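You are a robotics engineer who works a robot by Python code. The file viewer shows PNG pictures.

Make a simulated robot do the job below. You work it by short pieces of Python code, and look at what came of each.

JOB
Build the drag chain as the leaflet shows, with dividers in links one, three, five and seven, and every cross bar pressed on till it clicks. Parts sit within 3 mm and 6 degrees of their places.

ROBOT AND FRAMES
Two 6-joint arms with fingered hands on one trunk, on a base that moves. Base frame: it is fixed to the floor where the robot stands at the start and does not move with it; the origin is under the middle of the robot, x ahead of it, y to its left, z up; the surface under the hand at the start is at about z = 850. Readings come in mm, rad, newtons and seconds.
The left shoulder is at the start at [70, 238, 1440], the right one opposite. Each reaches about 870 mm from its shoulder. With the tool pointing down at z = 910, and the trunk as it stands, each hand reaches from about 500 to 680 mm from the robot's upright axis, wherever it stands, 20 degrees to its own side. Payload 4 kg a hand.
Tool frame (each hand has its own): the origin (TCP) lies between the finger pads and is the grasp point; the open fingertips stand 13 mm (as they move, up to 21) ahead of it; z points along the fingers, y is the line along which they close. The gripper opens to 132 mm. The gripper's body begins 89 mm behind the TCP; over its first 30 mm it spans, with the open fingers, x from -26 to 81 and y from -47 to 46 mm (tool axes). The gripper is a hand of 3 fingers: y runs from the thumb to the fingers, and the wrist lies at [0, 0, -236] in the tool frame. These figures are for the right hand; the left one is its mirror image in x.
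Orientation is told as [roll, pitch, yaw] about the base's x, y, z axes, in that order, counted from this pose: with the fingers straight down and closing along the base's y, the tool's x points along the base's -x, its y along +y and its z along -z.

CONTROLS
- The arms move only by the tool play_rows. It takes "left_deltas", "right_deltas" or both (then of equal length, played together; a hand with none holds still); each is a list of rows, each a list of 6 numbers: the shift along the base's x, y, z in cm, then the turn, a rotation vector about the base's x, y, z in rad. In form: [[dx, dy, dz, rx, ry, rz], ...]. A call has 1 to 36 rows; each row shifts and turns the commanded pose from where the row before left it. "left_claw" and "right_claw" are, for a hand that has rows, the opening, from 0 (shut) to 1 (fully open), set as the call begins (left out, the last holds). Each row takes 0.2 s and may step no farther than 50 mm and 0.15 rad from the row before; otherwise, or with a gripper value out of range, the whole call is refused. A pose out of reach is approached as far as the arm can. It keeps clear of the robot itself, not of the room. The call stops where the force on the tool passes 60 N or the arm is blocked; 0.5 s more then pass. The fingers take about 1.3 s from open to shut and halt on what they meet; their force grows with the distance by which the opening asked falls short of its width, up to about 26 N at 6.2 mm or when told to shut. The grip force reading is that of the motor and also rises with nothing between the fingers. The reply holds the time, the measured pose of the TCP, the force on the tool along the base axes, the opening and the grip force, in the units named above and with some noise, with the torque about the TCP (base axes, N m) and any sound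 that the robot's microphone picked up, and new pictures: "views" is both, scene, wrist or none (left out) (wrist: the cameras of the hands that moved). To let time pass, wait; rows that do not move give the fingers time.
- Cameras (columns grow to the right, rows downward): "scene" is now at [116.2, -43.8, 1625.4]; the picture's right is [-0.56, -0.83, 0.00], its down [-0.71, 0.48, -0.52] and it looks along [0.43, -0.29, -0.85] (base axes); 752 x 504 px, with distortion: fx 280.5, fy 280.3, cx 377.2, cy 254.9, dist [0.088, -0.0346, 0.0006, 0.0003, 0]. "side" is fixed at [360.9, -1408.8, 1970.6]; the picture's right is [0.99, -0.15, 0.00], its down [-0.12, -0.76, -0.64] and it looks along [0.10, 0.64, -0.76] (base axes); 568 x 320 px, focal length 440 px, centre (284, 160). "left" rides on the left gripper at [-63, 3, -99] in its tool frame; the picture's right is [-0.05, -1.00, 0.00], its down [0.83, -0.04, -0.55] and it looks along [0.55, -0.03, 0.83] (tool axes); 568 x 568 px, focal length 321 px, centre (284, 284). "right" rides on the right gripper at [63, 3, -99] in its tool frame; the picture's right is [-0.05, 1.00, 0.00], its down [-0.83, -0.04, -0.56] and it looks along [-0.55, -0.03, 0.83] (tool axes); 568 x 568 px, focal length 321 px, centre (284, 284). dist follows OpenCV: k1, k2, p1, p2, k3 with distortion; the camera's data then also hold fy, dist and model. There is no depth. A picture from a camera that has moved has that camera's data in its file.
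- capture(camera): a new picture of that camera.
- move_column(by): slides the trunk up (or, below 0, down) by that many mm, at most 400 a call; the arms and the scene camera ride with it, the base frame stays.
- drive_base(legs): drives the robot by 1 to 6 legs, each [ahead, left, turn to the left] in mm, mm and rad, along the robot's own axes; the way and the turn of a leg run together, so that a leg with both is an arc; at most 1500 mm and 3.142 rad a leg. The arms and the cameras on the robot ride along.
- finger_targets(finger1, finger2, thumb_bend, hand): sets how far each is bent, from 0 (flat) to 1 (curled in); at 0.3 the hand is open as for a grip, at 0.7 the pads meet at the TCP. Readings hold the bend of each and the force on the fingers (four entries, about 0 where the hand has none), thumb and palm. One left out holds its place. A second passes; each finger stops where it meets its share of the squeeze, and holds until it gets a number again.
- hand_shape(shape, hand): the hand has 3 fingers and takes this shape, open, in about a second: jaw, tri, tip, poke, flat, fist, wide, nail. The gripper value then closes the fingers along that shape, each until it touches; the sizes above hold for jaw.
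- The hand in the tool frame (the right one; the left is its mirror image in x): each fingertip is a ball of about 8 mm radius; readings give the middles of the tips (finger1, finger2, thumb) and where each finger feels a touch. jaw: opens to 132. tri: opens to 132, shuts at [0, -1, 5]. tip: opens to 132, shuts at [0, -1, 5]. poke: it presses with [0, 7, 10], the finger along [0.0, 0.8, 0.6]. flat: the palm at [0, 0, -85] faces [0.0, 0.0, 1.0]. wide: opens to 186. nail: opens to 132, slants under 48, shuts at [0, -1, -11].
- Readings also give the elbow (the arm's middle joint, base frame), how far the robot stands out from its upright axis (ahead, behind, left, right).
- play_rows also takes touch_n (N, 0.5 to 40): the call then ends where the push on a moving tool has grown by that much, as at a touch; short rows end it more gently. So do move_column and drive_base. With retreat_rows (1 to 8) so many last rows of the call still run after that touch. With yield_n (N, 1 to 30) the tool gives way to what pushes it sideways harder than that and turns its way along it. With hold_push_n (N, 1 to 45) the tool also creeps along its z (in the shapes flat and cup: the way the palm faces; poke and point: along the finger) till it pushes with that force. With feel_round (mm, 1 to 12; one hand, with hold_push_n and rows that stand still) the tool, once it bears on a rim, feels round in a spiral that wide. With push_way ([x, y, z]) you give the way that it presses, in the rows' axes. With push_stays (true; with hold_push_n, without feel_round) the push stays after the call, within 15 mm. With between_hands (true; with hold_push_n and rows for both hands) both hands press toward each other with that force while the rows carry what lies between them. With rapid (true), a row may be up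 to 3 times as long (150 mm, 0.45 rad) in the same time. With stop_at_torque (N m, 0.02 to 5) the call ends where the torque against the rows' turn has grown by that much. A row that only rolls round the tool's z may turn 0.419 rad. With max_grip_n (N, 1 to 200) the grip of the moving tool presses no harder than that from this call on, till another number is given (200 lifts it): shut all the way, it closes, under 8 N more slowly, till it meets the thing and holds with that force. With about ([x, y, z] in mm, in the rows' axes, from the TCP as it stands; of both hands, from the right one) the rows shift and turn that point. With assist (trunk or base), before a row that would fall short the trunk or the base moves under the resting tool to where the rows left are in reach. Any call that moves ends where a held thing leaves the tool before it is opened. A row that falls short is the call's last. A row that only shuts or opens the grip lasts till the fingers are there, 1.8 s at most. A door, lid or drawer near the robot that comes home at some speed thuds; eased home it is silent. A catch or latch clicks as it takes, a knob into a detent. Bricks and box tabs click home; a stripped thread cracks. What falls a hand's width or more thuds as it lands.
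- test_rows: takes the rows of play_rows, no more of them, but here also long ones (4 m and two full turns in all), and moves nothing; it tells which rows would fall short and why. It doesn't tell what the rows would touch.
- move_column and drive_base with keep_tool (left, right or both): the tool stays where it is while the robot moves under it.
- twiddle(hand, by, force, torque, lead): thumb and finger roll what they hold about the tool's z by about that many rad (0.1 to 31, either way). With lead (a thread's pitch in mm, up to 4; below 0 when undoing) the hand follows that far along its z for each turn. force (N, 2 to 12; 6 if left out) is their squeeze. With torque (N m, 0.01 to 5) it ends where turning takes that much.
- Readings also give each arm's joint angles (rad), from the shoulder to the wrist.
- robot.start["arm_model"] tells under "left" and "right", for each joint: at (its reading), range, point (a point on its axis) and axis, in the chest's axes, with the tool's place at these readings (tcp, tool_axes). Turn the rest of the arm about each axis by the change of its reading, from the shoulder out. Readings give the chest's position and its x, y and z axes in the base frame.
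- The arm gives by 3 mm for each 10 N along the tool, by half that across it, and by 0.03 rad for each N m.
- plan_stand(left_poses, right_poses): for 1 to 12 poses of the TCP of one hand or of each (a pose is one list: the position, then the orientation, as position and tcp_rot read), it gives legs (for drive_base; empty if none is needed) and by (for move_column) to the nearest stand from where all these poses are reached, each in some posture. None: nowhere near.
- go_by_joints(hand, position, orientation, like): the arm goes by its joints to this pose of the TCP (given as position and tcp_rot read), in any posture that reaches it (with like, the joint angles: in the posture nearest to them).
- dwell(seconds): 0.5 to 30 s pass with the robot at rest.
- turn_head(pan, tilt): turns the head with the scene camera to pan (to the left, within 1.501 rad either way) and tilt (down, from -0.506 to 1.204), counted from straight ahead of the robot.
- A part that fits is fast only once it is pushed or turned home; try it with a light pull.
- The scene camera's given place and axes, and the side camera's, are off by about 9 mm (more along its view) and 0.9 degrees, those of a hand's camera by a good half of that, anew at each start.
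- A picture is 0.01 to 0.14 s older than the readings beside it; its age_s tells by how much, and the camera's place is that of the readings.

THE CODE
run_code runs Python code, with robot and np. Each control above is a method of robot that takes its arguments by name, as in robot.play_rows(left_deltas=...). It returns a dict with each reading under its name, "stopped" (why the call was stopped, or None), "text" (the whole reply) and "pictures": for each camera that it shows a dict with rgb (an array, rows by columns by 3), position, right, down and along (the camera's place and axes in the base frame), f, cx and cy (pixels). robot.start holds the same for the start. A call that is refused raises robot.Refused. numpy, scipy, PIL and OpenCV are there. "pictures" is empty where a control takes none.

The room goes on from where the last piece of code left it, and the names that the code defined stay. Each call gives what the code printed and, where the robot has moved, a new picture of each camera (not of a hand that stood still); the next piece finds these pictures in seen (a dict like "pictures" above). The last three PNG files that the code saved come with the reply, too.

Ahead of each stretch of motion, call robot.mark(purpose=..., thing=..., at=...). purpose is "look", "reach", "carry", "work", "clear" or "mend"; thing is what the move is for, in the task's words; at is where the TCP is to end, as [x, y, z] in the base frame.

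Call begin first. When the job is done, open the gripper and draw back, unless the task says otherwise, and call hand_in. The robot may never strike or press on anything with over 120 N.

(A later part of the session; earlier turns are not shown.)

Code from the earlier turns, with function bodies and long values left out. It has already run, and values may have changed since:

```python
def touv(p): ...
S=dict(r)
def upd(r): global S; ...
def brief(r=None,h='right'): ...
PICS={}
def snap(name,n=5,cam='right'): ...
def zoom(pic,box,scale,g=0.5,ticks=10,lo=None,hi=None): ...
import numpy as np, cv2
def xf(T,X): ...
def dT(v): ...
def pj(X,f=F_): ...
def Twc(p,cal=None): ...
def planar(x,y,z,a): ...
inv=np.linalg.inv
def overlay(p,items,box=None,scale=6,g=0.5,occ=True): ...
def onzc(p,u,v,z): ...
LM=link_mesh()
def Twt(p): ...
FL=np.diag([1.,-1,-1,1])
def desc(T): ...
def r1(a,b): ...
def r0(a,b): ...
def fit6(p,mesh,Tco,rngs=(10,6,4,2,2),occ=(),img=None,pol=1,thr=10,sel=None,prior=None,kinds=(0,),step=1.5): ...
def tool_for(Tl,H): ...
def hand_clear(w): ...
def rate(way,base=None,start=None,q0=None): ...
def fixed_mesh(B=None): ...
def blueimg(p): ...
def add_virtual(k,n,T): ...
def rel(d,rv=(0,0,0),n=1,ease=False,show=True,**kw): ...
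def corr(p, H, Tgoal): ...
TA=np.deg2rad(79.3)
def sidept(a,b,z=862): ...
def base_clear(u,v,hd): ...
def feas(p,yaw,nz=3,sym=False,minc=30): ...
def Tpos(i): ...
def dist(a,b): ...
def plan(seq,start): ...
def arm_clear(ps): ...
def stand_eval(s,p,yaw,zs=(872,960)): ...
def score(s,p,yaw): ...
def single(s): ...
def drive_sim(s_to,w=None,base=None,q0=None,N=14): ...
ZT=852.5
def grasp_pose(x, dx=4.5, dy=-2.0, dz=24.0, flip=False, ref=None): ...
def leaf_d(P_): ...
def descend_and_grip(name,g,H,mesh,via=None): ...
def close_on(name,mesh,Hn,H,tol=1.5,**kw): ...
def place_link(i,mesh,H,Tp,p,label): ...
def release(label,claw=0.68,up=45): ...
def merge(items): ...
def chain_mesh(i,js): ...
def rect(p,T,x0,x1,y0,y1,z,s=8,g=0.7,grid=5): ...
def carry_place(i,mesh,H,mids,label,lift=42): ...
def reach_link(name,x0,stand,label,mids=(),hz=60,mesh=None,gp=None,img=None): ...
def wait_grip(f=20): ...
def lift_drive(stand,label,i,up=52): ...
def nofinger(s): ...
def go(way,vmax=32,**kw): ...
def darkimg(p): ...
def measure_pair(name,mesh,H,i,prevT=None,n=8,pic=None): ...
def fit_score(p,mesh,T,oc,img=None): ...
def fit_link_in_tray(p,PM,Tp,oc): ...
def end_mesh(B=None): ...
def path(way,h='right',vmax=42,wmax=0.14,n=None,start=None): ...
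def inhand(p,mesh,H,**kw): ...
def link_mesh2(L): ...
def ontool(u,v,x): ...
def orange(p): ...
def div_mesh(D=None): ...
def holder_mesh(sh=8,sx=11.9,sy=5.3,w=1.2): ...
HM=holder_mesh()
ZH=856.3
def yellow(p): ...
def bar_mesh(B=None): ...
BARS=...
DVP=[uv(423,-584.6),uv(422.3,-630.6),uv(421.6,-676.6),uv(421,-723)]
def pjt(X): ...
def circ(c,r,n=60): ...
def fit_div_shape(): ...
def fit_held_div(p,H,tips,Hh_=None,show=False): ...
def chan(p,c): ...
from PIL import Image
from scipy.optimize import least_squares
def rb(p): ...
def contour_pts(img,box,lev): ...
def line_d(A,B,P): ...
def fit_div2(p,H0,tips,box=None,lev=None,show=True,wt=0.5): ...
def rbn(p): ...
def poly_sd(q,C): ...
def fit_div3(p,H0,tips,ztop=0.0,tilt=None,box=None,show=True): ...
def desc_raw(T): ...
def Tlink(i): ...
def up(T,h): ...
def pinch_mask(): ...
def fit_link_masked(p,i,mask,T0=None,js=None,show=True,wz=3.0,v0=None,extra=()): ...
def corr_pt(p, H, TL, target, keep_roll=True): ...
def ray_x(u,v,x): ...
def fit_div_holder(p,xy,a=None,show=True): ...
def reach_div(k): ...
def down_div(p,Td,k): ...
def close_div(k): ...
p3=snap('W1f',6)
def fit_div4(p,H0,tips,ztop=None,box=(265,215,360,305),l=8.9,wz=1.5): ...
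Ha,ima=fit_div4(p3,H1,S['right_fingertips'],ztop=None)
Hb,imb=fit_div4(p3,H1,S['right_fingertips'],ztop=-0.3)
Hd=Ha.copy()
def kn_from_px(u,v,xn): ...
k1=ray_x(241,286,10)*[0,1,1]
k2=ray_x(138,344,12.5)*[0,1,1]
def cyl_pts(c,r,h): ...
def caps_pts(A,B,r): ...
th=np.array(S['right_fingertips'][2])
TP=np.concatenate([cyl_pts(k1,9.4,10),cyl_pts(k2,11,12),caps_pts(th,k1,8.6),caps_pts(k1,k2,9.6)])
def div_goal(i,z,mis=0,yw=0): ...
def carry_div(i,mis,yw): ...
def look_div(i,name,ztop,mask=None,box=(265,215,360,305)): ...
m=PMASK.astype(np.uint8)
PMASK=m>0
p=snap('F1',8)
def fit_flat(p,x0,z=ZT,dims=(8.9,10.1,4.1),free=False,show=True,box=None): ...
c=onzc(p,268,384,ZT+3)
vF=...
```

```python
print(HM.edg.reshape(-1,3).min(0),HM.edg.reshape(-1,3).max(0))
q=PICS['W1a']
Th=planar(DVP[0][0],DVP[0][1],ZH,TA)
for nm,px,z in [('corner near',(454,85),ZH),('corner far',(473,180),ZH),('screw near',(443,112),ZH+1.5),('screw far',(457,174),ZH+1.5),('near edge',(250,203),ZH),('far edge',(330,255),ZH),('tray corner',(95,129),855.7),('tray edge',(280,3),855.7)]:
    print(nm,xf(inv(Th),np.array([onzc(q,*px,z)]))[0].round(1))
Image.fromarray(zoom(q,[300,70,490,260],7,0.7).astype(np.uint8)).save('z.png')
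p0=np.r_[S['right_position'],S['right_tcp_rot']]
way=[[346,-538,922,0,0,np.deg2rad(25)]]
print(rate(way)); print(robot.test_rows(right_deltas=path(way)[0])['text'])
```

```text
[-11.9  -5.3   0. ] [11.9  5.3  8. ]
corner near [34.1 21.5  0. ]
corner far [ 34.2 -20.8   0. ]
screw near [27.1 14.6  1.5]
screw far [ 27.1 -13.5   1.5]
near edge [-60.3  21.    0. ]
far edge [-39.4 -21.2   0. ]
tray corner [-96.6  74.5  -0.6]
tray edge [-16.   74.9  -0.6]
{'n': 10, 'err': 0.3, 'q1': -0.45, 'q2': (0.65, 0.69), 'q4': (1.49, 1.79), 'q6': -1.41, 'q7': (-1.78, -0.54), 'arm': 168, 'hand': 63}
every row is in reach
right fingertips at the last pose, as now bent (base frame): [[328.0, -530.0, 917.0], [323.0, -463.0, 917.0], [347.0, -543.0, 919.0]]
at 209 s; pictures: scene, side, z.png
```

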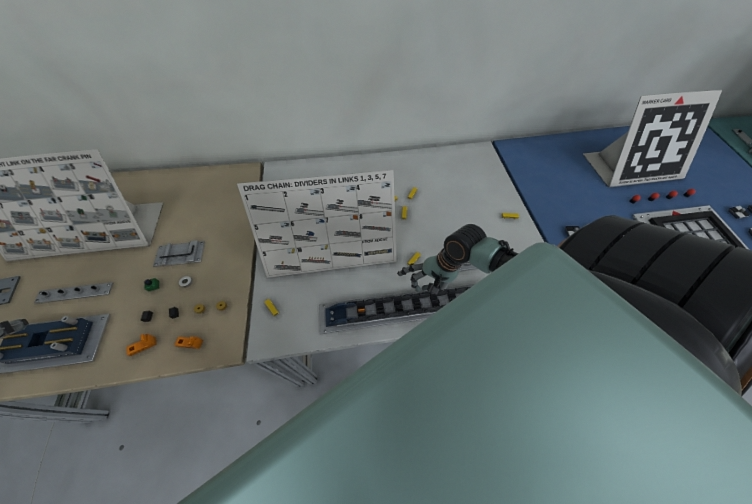

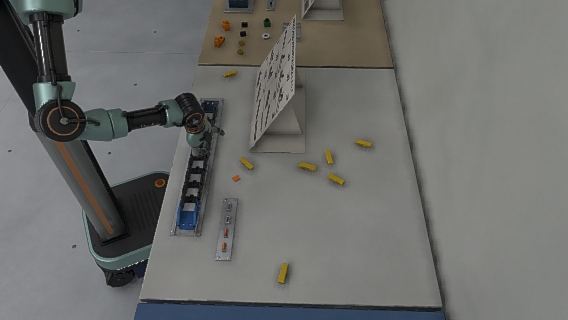

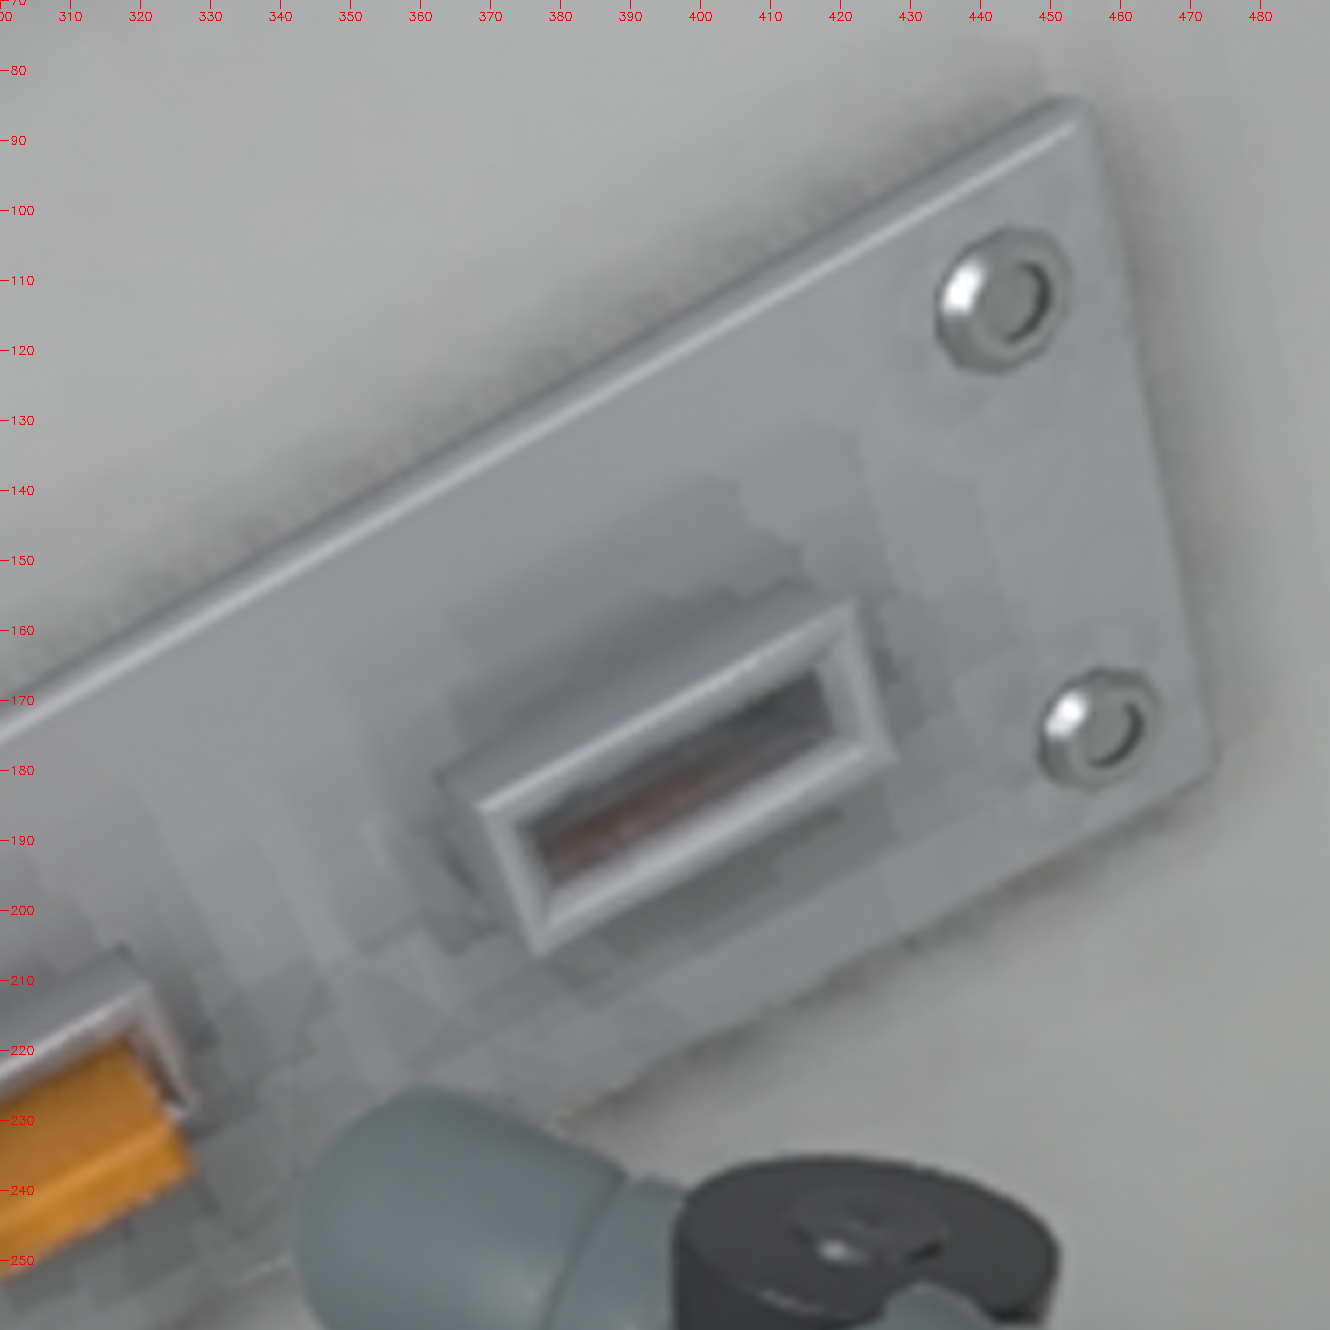

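```python
robot.mark(purpose='mend',thing='fallen divider',at=[346,-538,856.5])
way=[[310,-504,921,0.08,0.03,-0.1],[346,-538,905,0,0,np.deg2rad(25)]]
go(way,vmax=36,check=True)
p=snap('F2',5); vF=fit_flat(p,vF[:3],dims=(10,8.5,4.1),free=True)
r=upd(robot.hand_shape(shape='nail',hand='right')); brief(); print(S['right_fingertips'],S['right_shape'])
Image.fromarray(zoom(p,[250,195,330,275],10,0.6).astype(np.uint8)).save('z.png')
```

```text
t211.3 pos [344.5, -536.9, 905.7] rot [0.005, 0.0, 0.437] F [-0.1, 0.6, 0.5] M [0.0, -0.01, -0.01] w 7.2 gf 0.1 ff [0.1, 0.1, 0.0, 0.0, 0.0, 0.1] stop None ["right joints allow a turn about the tool's z of: [4.712, -1.222]"]
flat [ 345.51 -535.89    0.44    9.83    8.88    4.13] deg 25.2 0.09
t212.2 pos [344.6, -537.0, 905.9] rot [0.001, 0.001, 0.435] F [0.5, -0.7, 0.7] M [0.02, -0.02, 0.02] w 131.5 gf 0.2 ff [0.0, 0.1, 0.0, 0.0, 0.0, 0.1] stop None []
[[12.1, 71.9, 6.3], [-11.5, 74.0, 5.6], [0.3, -73.1, 5.3]] nail
at 212 s; pictures: scene, right, side, z.png
```

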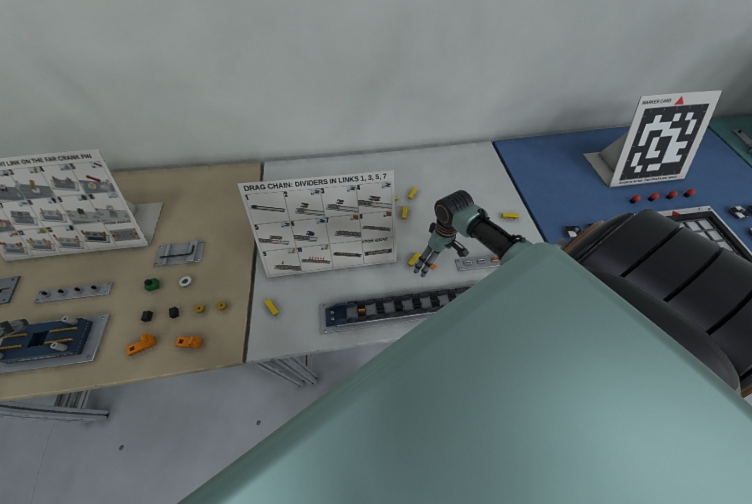

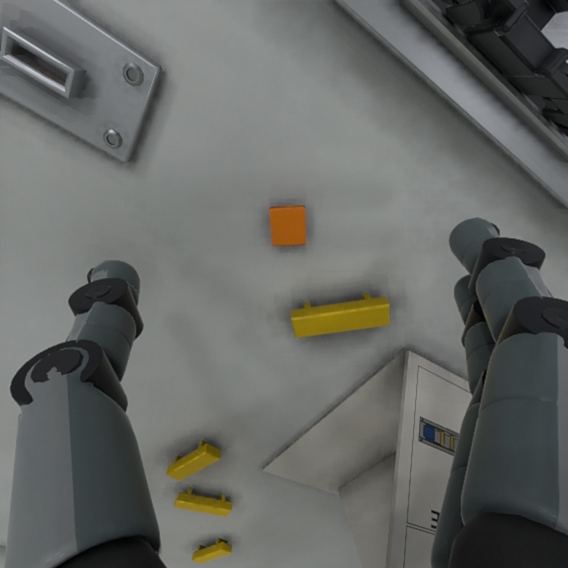

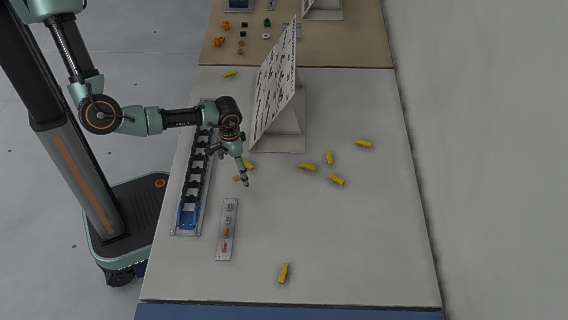

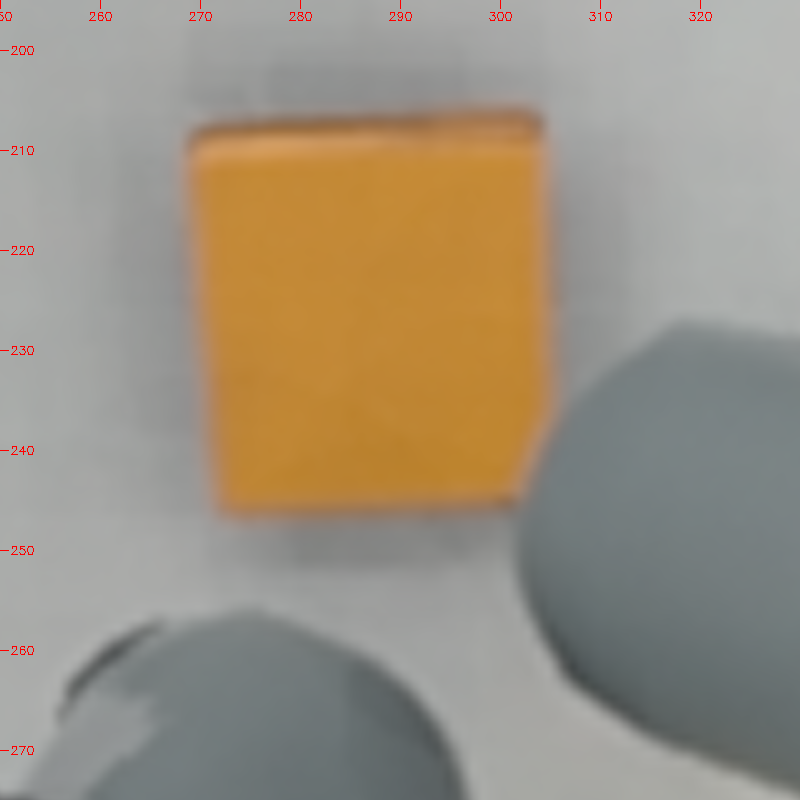

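```python
p=snap('F3',5); vF=fit_flat(p,vF[:3],dims=(9.9,8.9,4.1))
Tn=Twt(p); d=np.r_[vF[:2]-Tn[:2,3],876-Tn[2,3]]; print(d)
rel(d,n=6,ease=True,right_claw=0.215)
print(S['right_fingertips'],S['right_bend'])
p=snap('F4',6); vF=fit_flat(p,vF[:3],dims=(9.9,8.9,4.1)); print(desc(FL@inv(Twt(p))@planar(vF[0],vF[1],ZT,vF[2])))
Image.fromarray(zoom(p,[140,190,440,400],6,0.6).astype(np.uint8)).save('z.png')
```

```text
flat [ 345.06 -535.9     0.44    9.9     8.9     4.1 ] deg 25.1 0.08
[  0.    -0.02 -31.05]
t213.9 pos [344.9, -536.6, 874.3] rot [0.001, 0.001, 0.435] F [-0.5, -0.2, 0.2] M [0.0, 0.03, 0.0] w 44.5 gf 0.1 ff [0.0, 0.1, 0.0, 0.0, 0.0, 0.1] stop None ["right joints allow a turn about the tool's z of: [4.712, -1.047]"]
[[11.6, 24.3, -11.0], [-11.8, 23.3, -11.0], [-0.6, -32.1, -10.7]] [0.65, 0.65, 0.42]
flat [ 345.55 -536.39    0.43    9.88    8.9     4.1 ] deg 24.9 0.1
[  -1.3     0.34  -22.33   -0.11   -0.06 -179.97]
at 214 s; pictures: scene, right, side, z.png
```

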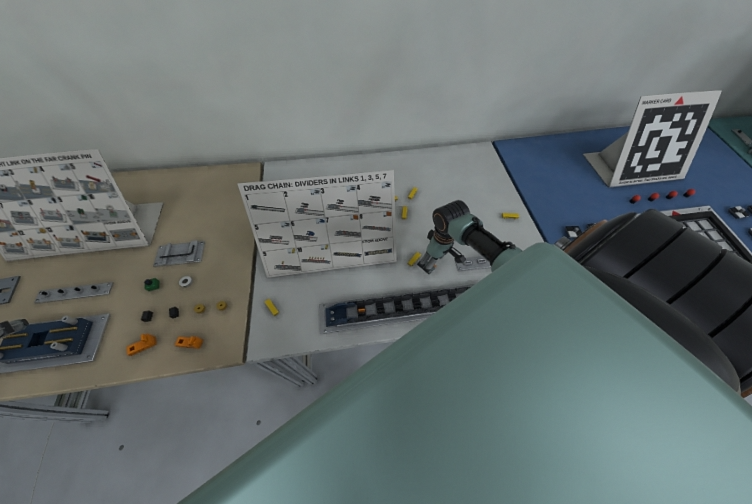

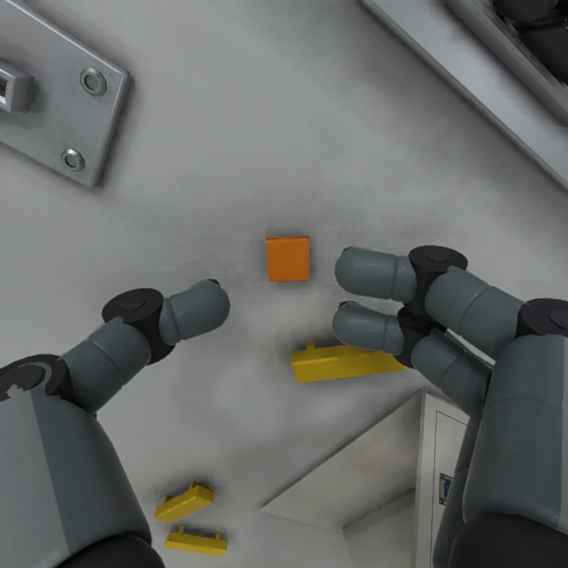

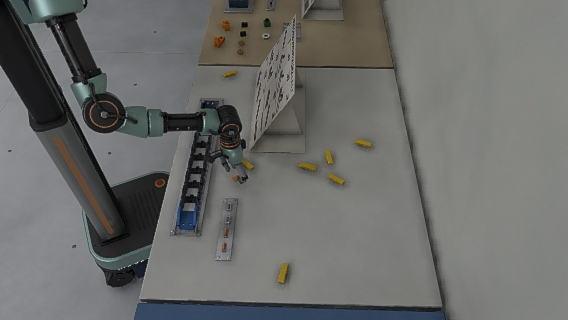

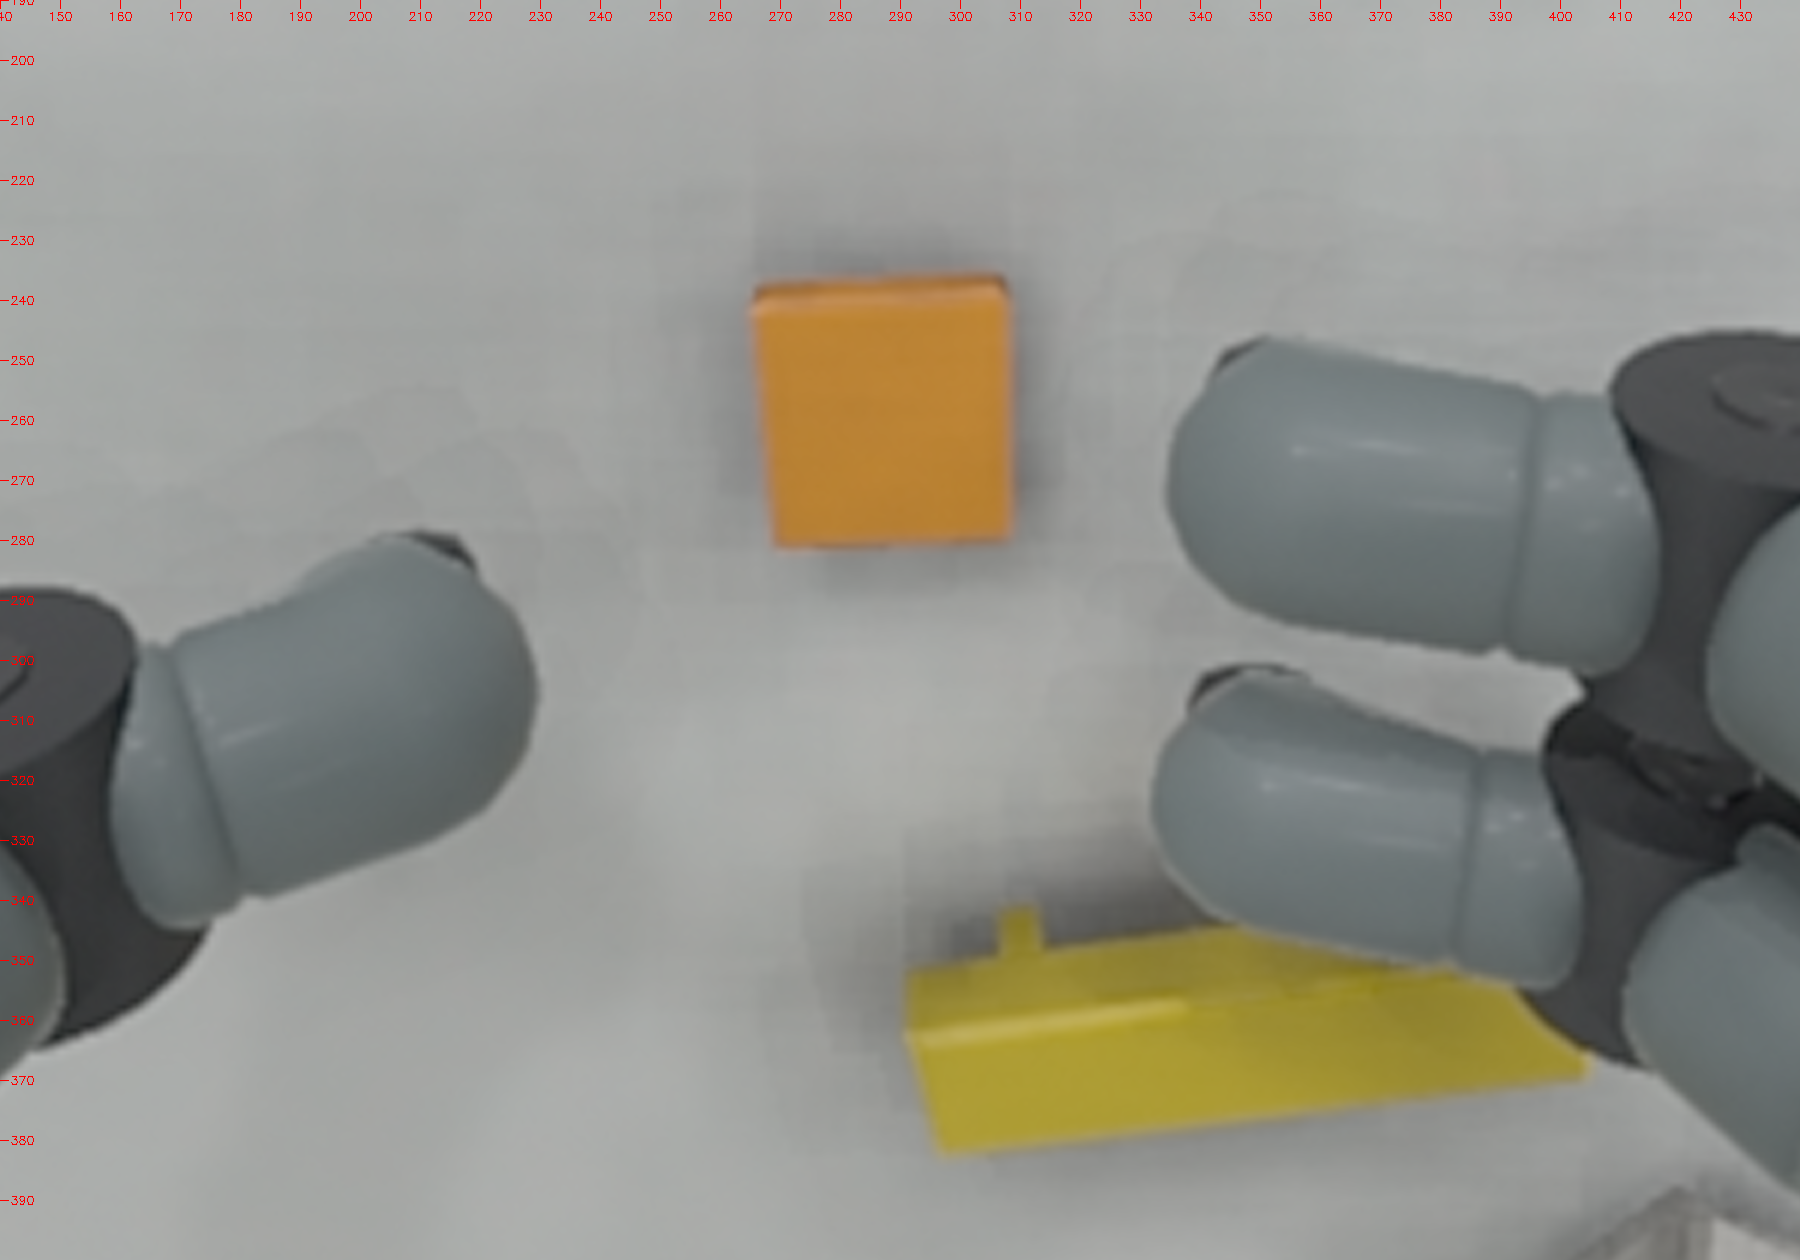

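```python
Tn=Twt(p); off=Tn[:3,:3]@np.array([-1.0,3.0,0]); d=np.r_[off[:2],-9]; print(d)
rel(d,n=2)
print(S['right_fingertips'],S['right_bend'])
p=snap('F5',6); vF=fit_flat(p,vF[:3],dims=(9.9,8.9,4.1)); print(desc(FL@inv(Twt(p))@planar(vF[0],vF[1],ZT,vF[2])))
Image.fromarray(zoom(p,[140,190,440,400],6,0.6).astype(np.uint8)).save('z.png')
```

```text
[-0.35  3.14 -9.  ]
t215.1 pos [343.5, -532.5, 866.4] rot [0.002, 0.001, 0.435] F [-0.7, 0.4, 0.1] M [-0.02, 0.0, -0.02] w 30.5 gf 0.0 ff [0.0, 0.1, 0.0, 0.0, 0.0, 0.0] stop None ["right joints allow a turn about the tool's z of: [4.887, -1.047]"]
[[12.2, 22.3, -11.3], [-11.7, 21.9, -10.9], [-1.0, -24.7, -12.5]] [0.66, 0.66, 0.51]
flat [ 345.13 -537.42    0.44    9.78    8.86    4.1 ] deg 24.9 0.1
[   1.18    3.56  -13.19   -0.06   -0.   -179.92]
at 215 s; pictures: scene, right, side, z.png
```

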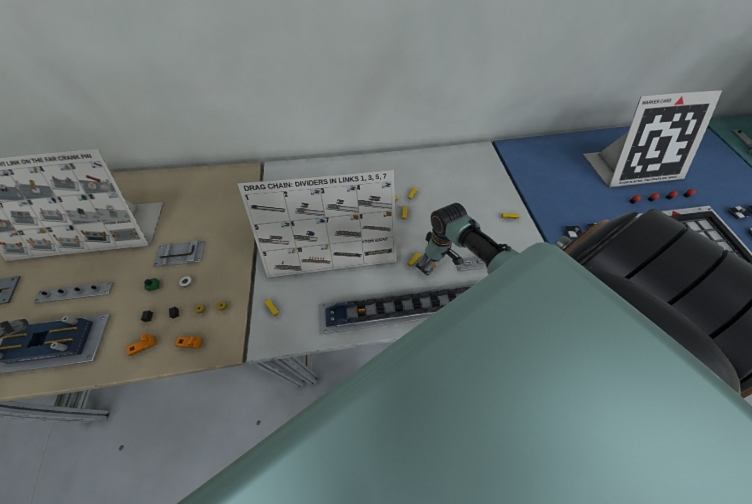

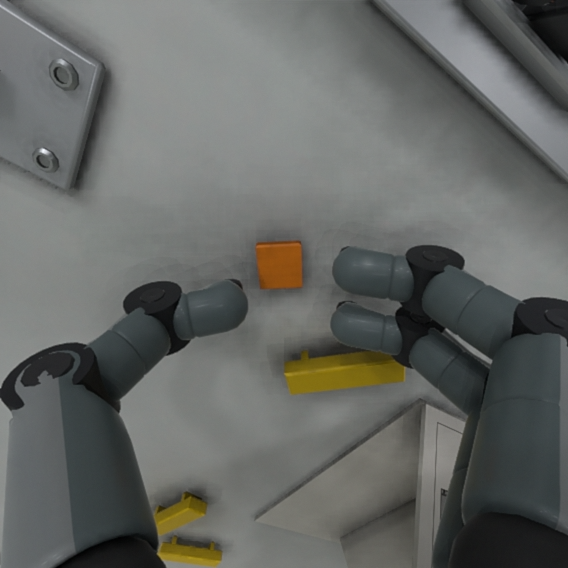

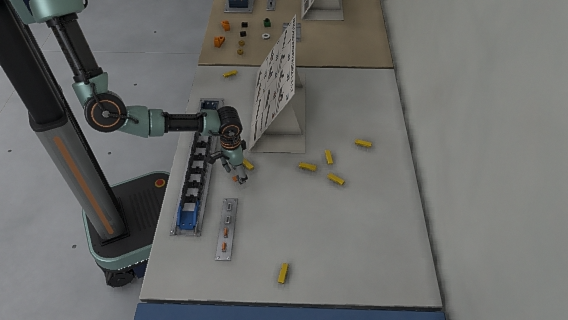

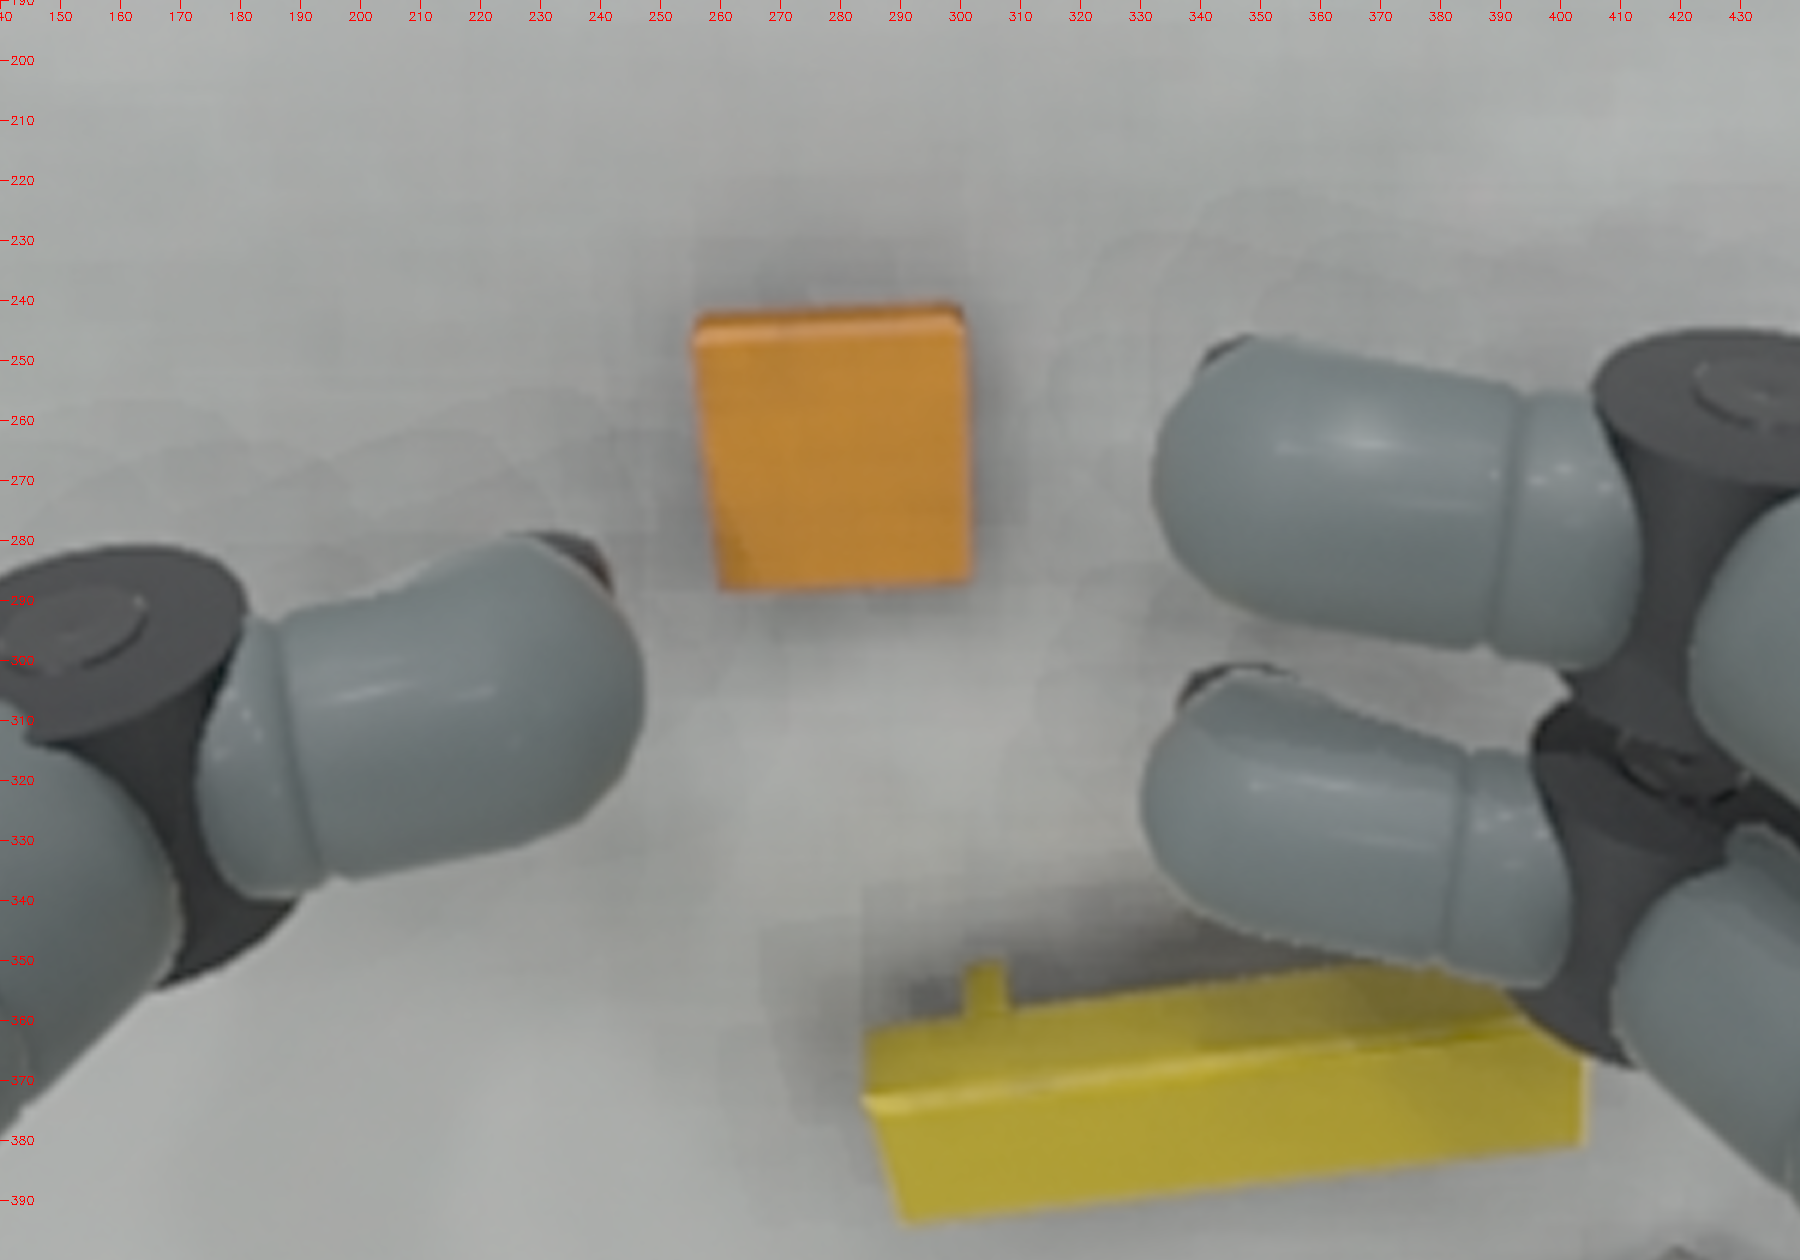

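```python
Tn=Twt(p); off=Tn[:3,:3]@np.array([1.0,-2.2,0]); 
rows=[list(np.r_[off[:2]/10,-0.5,0,0,0]),[0,0,-0.4,0,0,0],[0,0,-0.3,0,0,0],[0,0,-0.2,0,0,0],[0,0,-0.2,0,0,0]]
r=upd(robot.play_rows(right_deltas=rows,touch_n=3)); brief(); print(S['right_fingertips'],S['right_bend'])
p=snap('F6',6); vF=fit_flat(p,vF[:3],dims=(9.9,8.9,4.1)); print(desc(FL@inv(Twt(p))@planar(vF[0],vF[1],ZT,vF[2])))
Image.fromarray(zoom(p,[180,220,400,360],8,0.6).astype(np.uint8)).save('z.png')
```

```text
t216.5 pos [342.3, -534.7, 849.7] rot [0.001, 0.001, 0.435] F [-1.2, -0.2, -0.4] M [-0.01, 0.0, 0.03] w 30.5 gf 0.0 ff [0.0, 0.1, 0.0, 0.0, 0.0, 0.0] stop None ["right joints allow a turn about the tool's z of: [4.887, -1.047]"]
[[12.2, 22.3, -11.3], [-11.7, 21.9, -10.9], [-1.0, -24.7, -12.5]] [0.66, 0.66, 0.51]
flat [ 345.01 -537.33    0.43    9.59    8.81    4.1 ] deg 24.8 0.09
[  -0.07    1.7     2.8    -0.1     0.01 -179.99]
at 216 s; pictures: scene, right, side, z.png
```

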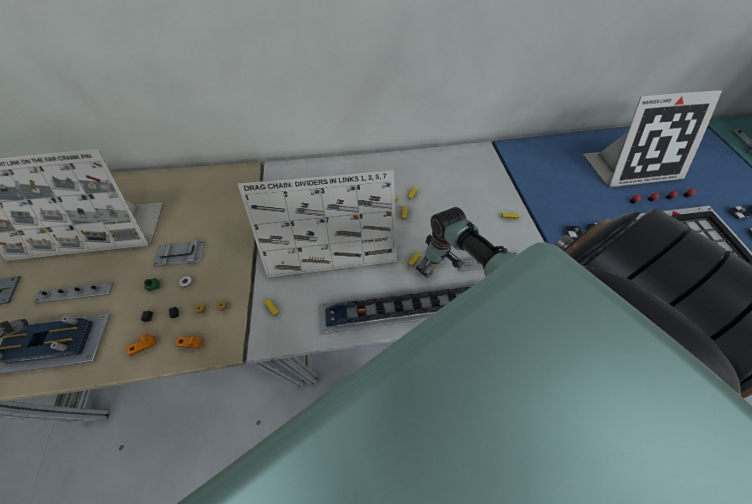

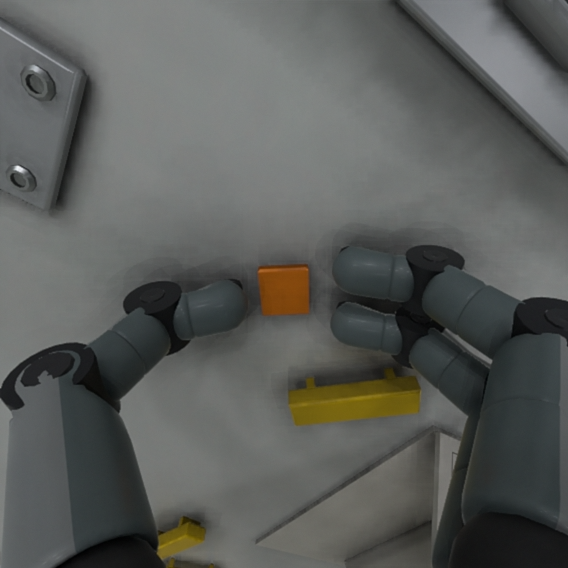

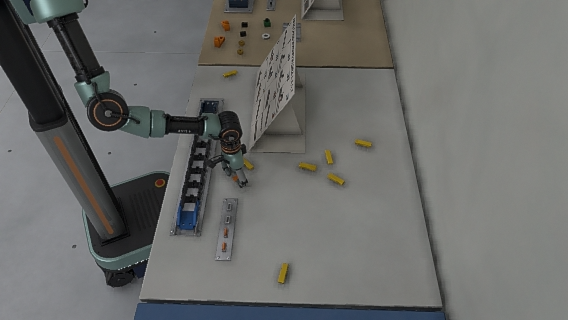

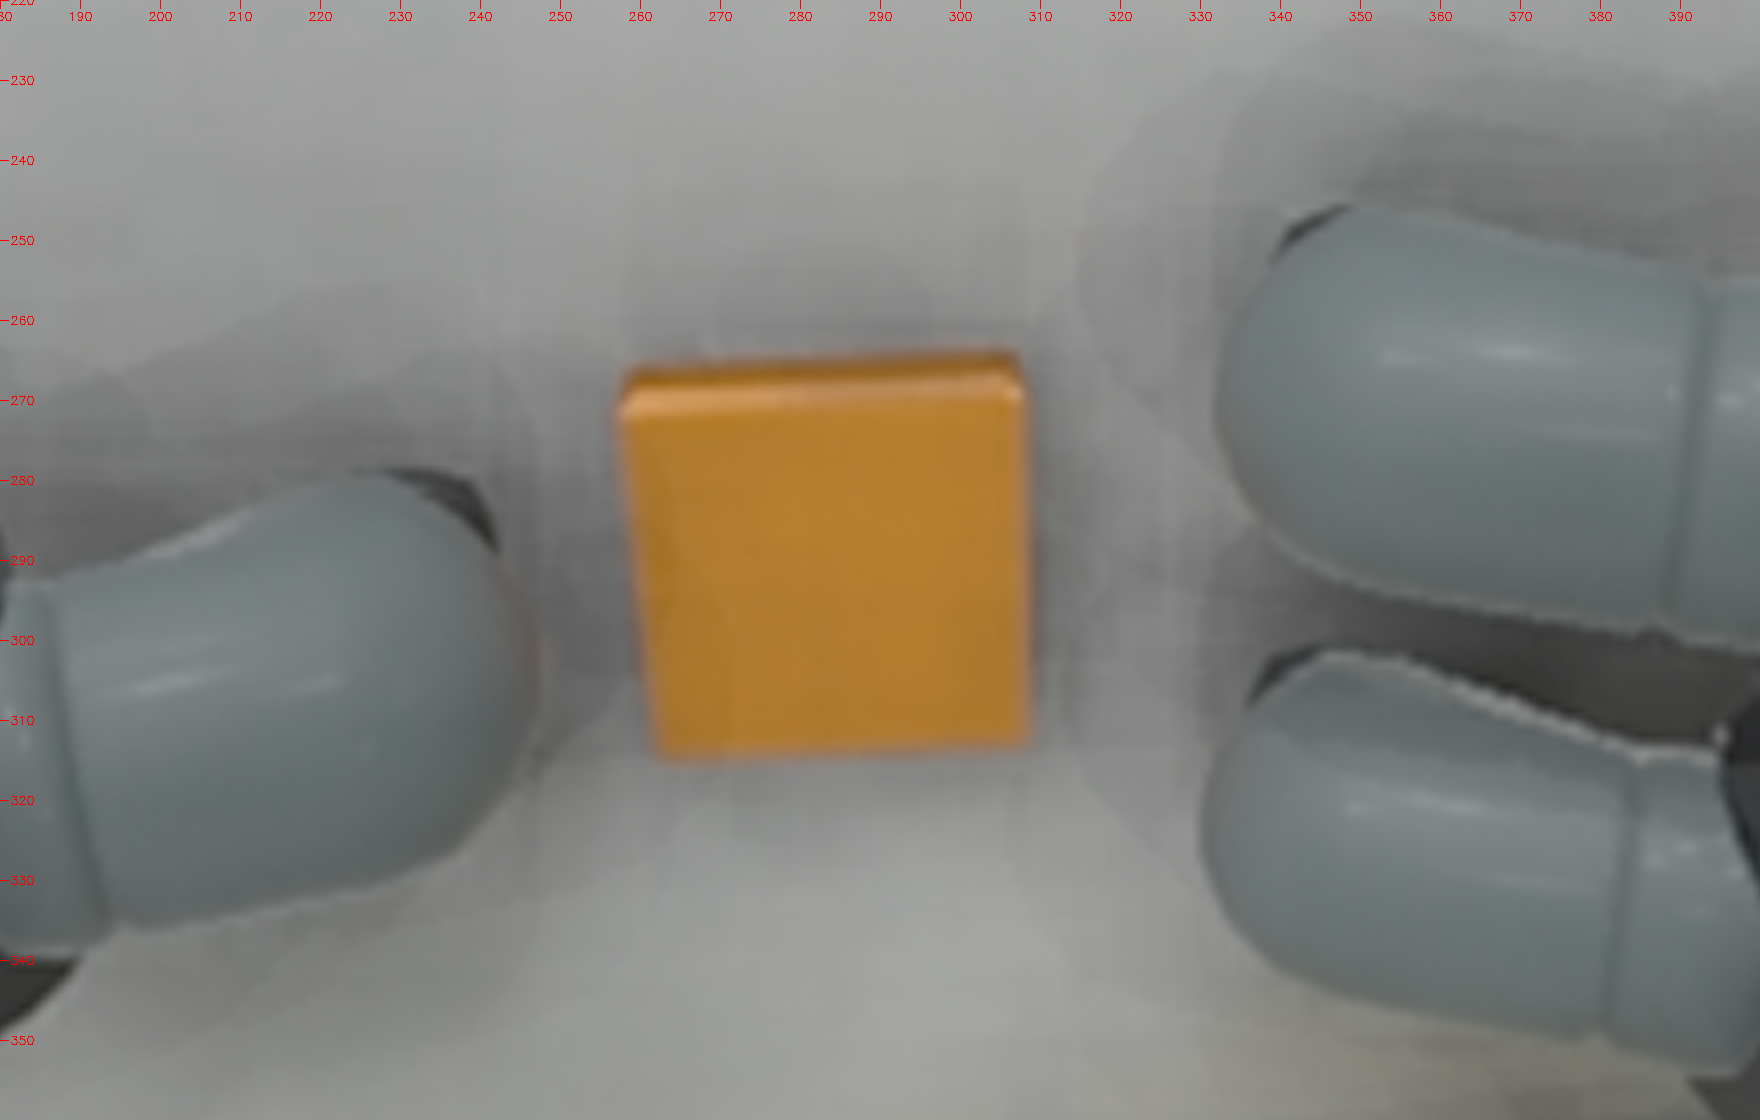

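```python
for k in ('F2','F3','F4','F5','F6'):
    for z in (852.5,850.5,848.5):
        v=fit_flat(PICS[k],vF[:3],z=z,dims=(9.9,8.9,4.1),free=True,show=False); print(k,z,v.round(2),desc(FL@inv(Twt(PICS[k]))@planar(v[0],v[1],z,v[2]))[:3])
```

```text
F2 852.5 [ 345.51 -535.89    0.44    9.83    8.88    4.13] [ -0.49   0.3  -54.33]
F2 850.5 [ 346.34 -535.54    0.44    9.97    9.      4.13] [ -1.39   0.34 -56.33]
F2 848.5 [ 347.16 -535.19    0.44   10.11    9.12    4.13] [ -2.28   0.37 -58.33]
F3 852.5 [ 345.05 -535.9     0.44    9.91    8.89    4.12] [  0.06   0.15 -54.55]
F3 850.5 [ 345.87 -535.55    0.44   10.05    9.01    4.12] [ -0.82   0.18 -56.55]
F3 848.5 [ 346.68 -535.2     0.44   10.2     9.12    4.12] [ -1.71   0.21 -58.55]
F4 852.5 [ 345.52 -536.4     0.43    9.78    8.86    4.17] [ -1.26   0.33 -22.33]
F4 850.5 [ 346.57 -535.96    0.43    9.96    9.01    4.17] [ -2.4    0.38 -24.32]
F4 848.5 [ 347.62 -535.52    0.43   10.14    9.15    4.17] [ -3.54   0.42 -26.32]
F5 852.5 [ 345.1  -537.43    0.44    9.71    8.81    4.14] [  1.21   3.55 -13.19]
F5 850.5 [ 346.22 -537.02    0.44    9.9     8.97    4.15] [  0.02   3.66 -15.19]
F5 848.5 [ 347.34 -536.62    0.44   10.09    9.13    4.15] [ -1.16   3.76 -17.19]
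F6 852.5 [ 344.99 -537.34    0.43    9.53    8.77    4.12] [-0.05  1.7   2.8 ]
F6 850.5 [ 346.31 -536.82    0.43    9.75    8.96    4.13] [-1.46  1.78  0.8 ]
F6 848.5 [ 347.62 -536.3     0.43    9.98    9.14    4.13] [-2.87  1.87 -1.2 ]
at 216 s; pictures: none, as the robot has not moved
```

```python
Tn=Twt(p); off=Tn[:3,:3]@np.array([-1.4,-0.3,0])
r=upd(robot.play_rows(right_deltas=[list(np.r_[off[:2]/10,0,0,0,0])]+[[0]*6]*4,hold_push_n=3)); brief(); print(S['right_fingertips'],S.get('right_touch'))
p=snap('F7',5); v=fit_flat(p,vF[:3],z=850.5,dims=(10,9,4.1),free=True); print(desc(FL@inv(Twt(p))@planar(v[0],v[1],850.5,v[2])))
Image.fromarray(zoom(p,[180,220,400,360],8,0.6).astype(np.uint8)).save('z.png')
```

```text
t217.6 pos [344.8, -534.5, 846.4] rot [0.001, 0.001, 0.435] F [-0.4, 0.3, 3.8] M [0.02, 0.02, 0.0] w 30.3 gf 0.1 ff [1.9, 1.1, 0.0, 0.1, 1.1, 0.0] stop None ["right joints allow a turn about the tool's z of: [4.887, -1.047]"]
[[12.2, 22.3, -11.3], [-11.7, 21.9, -10.9], [-1.0, -24.7, -12.5]] [[11.7, 16.5, -3.0], [-11.0, 17.1, -3.4], [0.2, -23.7, -3.1]]
flat [ 347.2  -536.58    0.44    9.81    9.      4.23] deg 25.0 0.08
[  -0.25    0.91    3.05   -0.06    0.05 -179.9 ]
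at 218 s; pictures: scene, side, z.png
```

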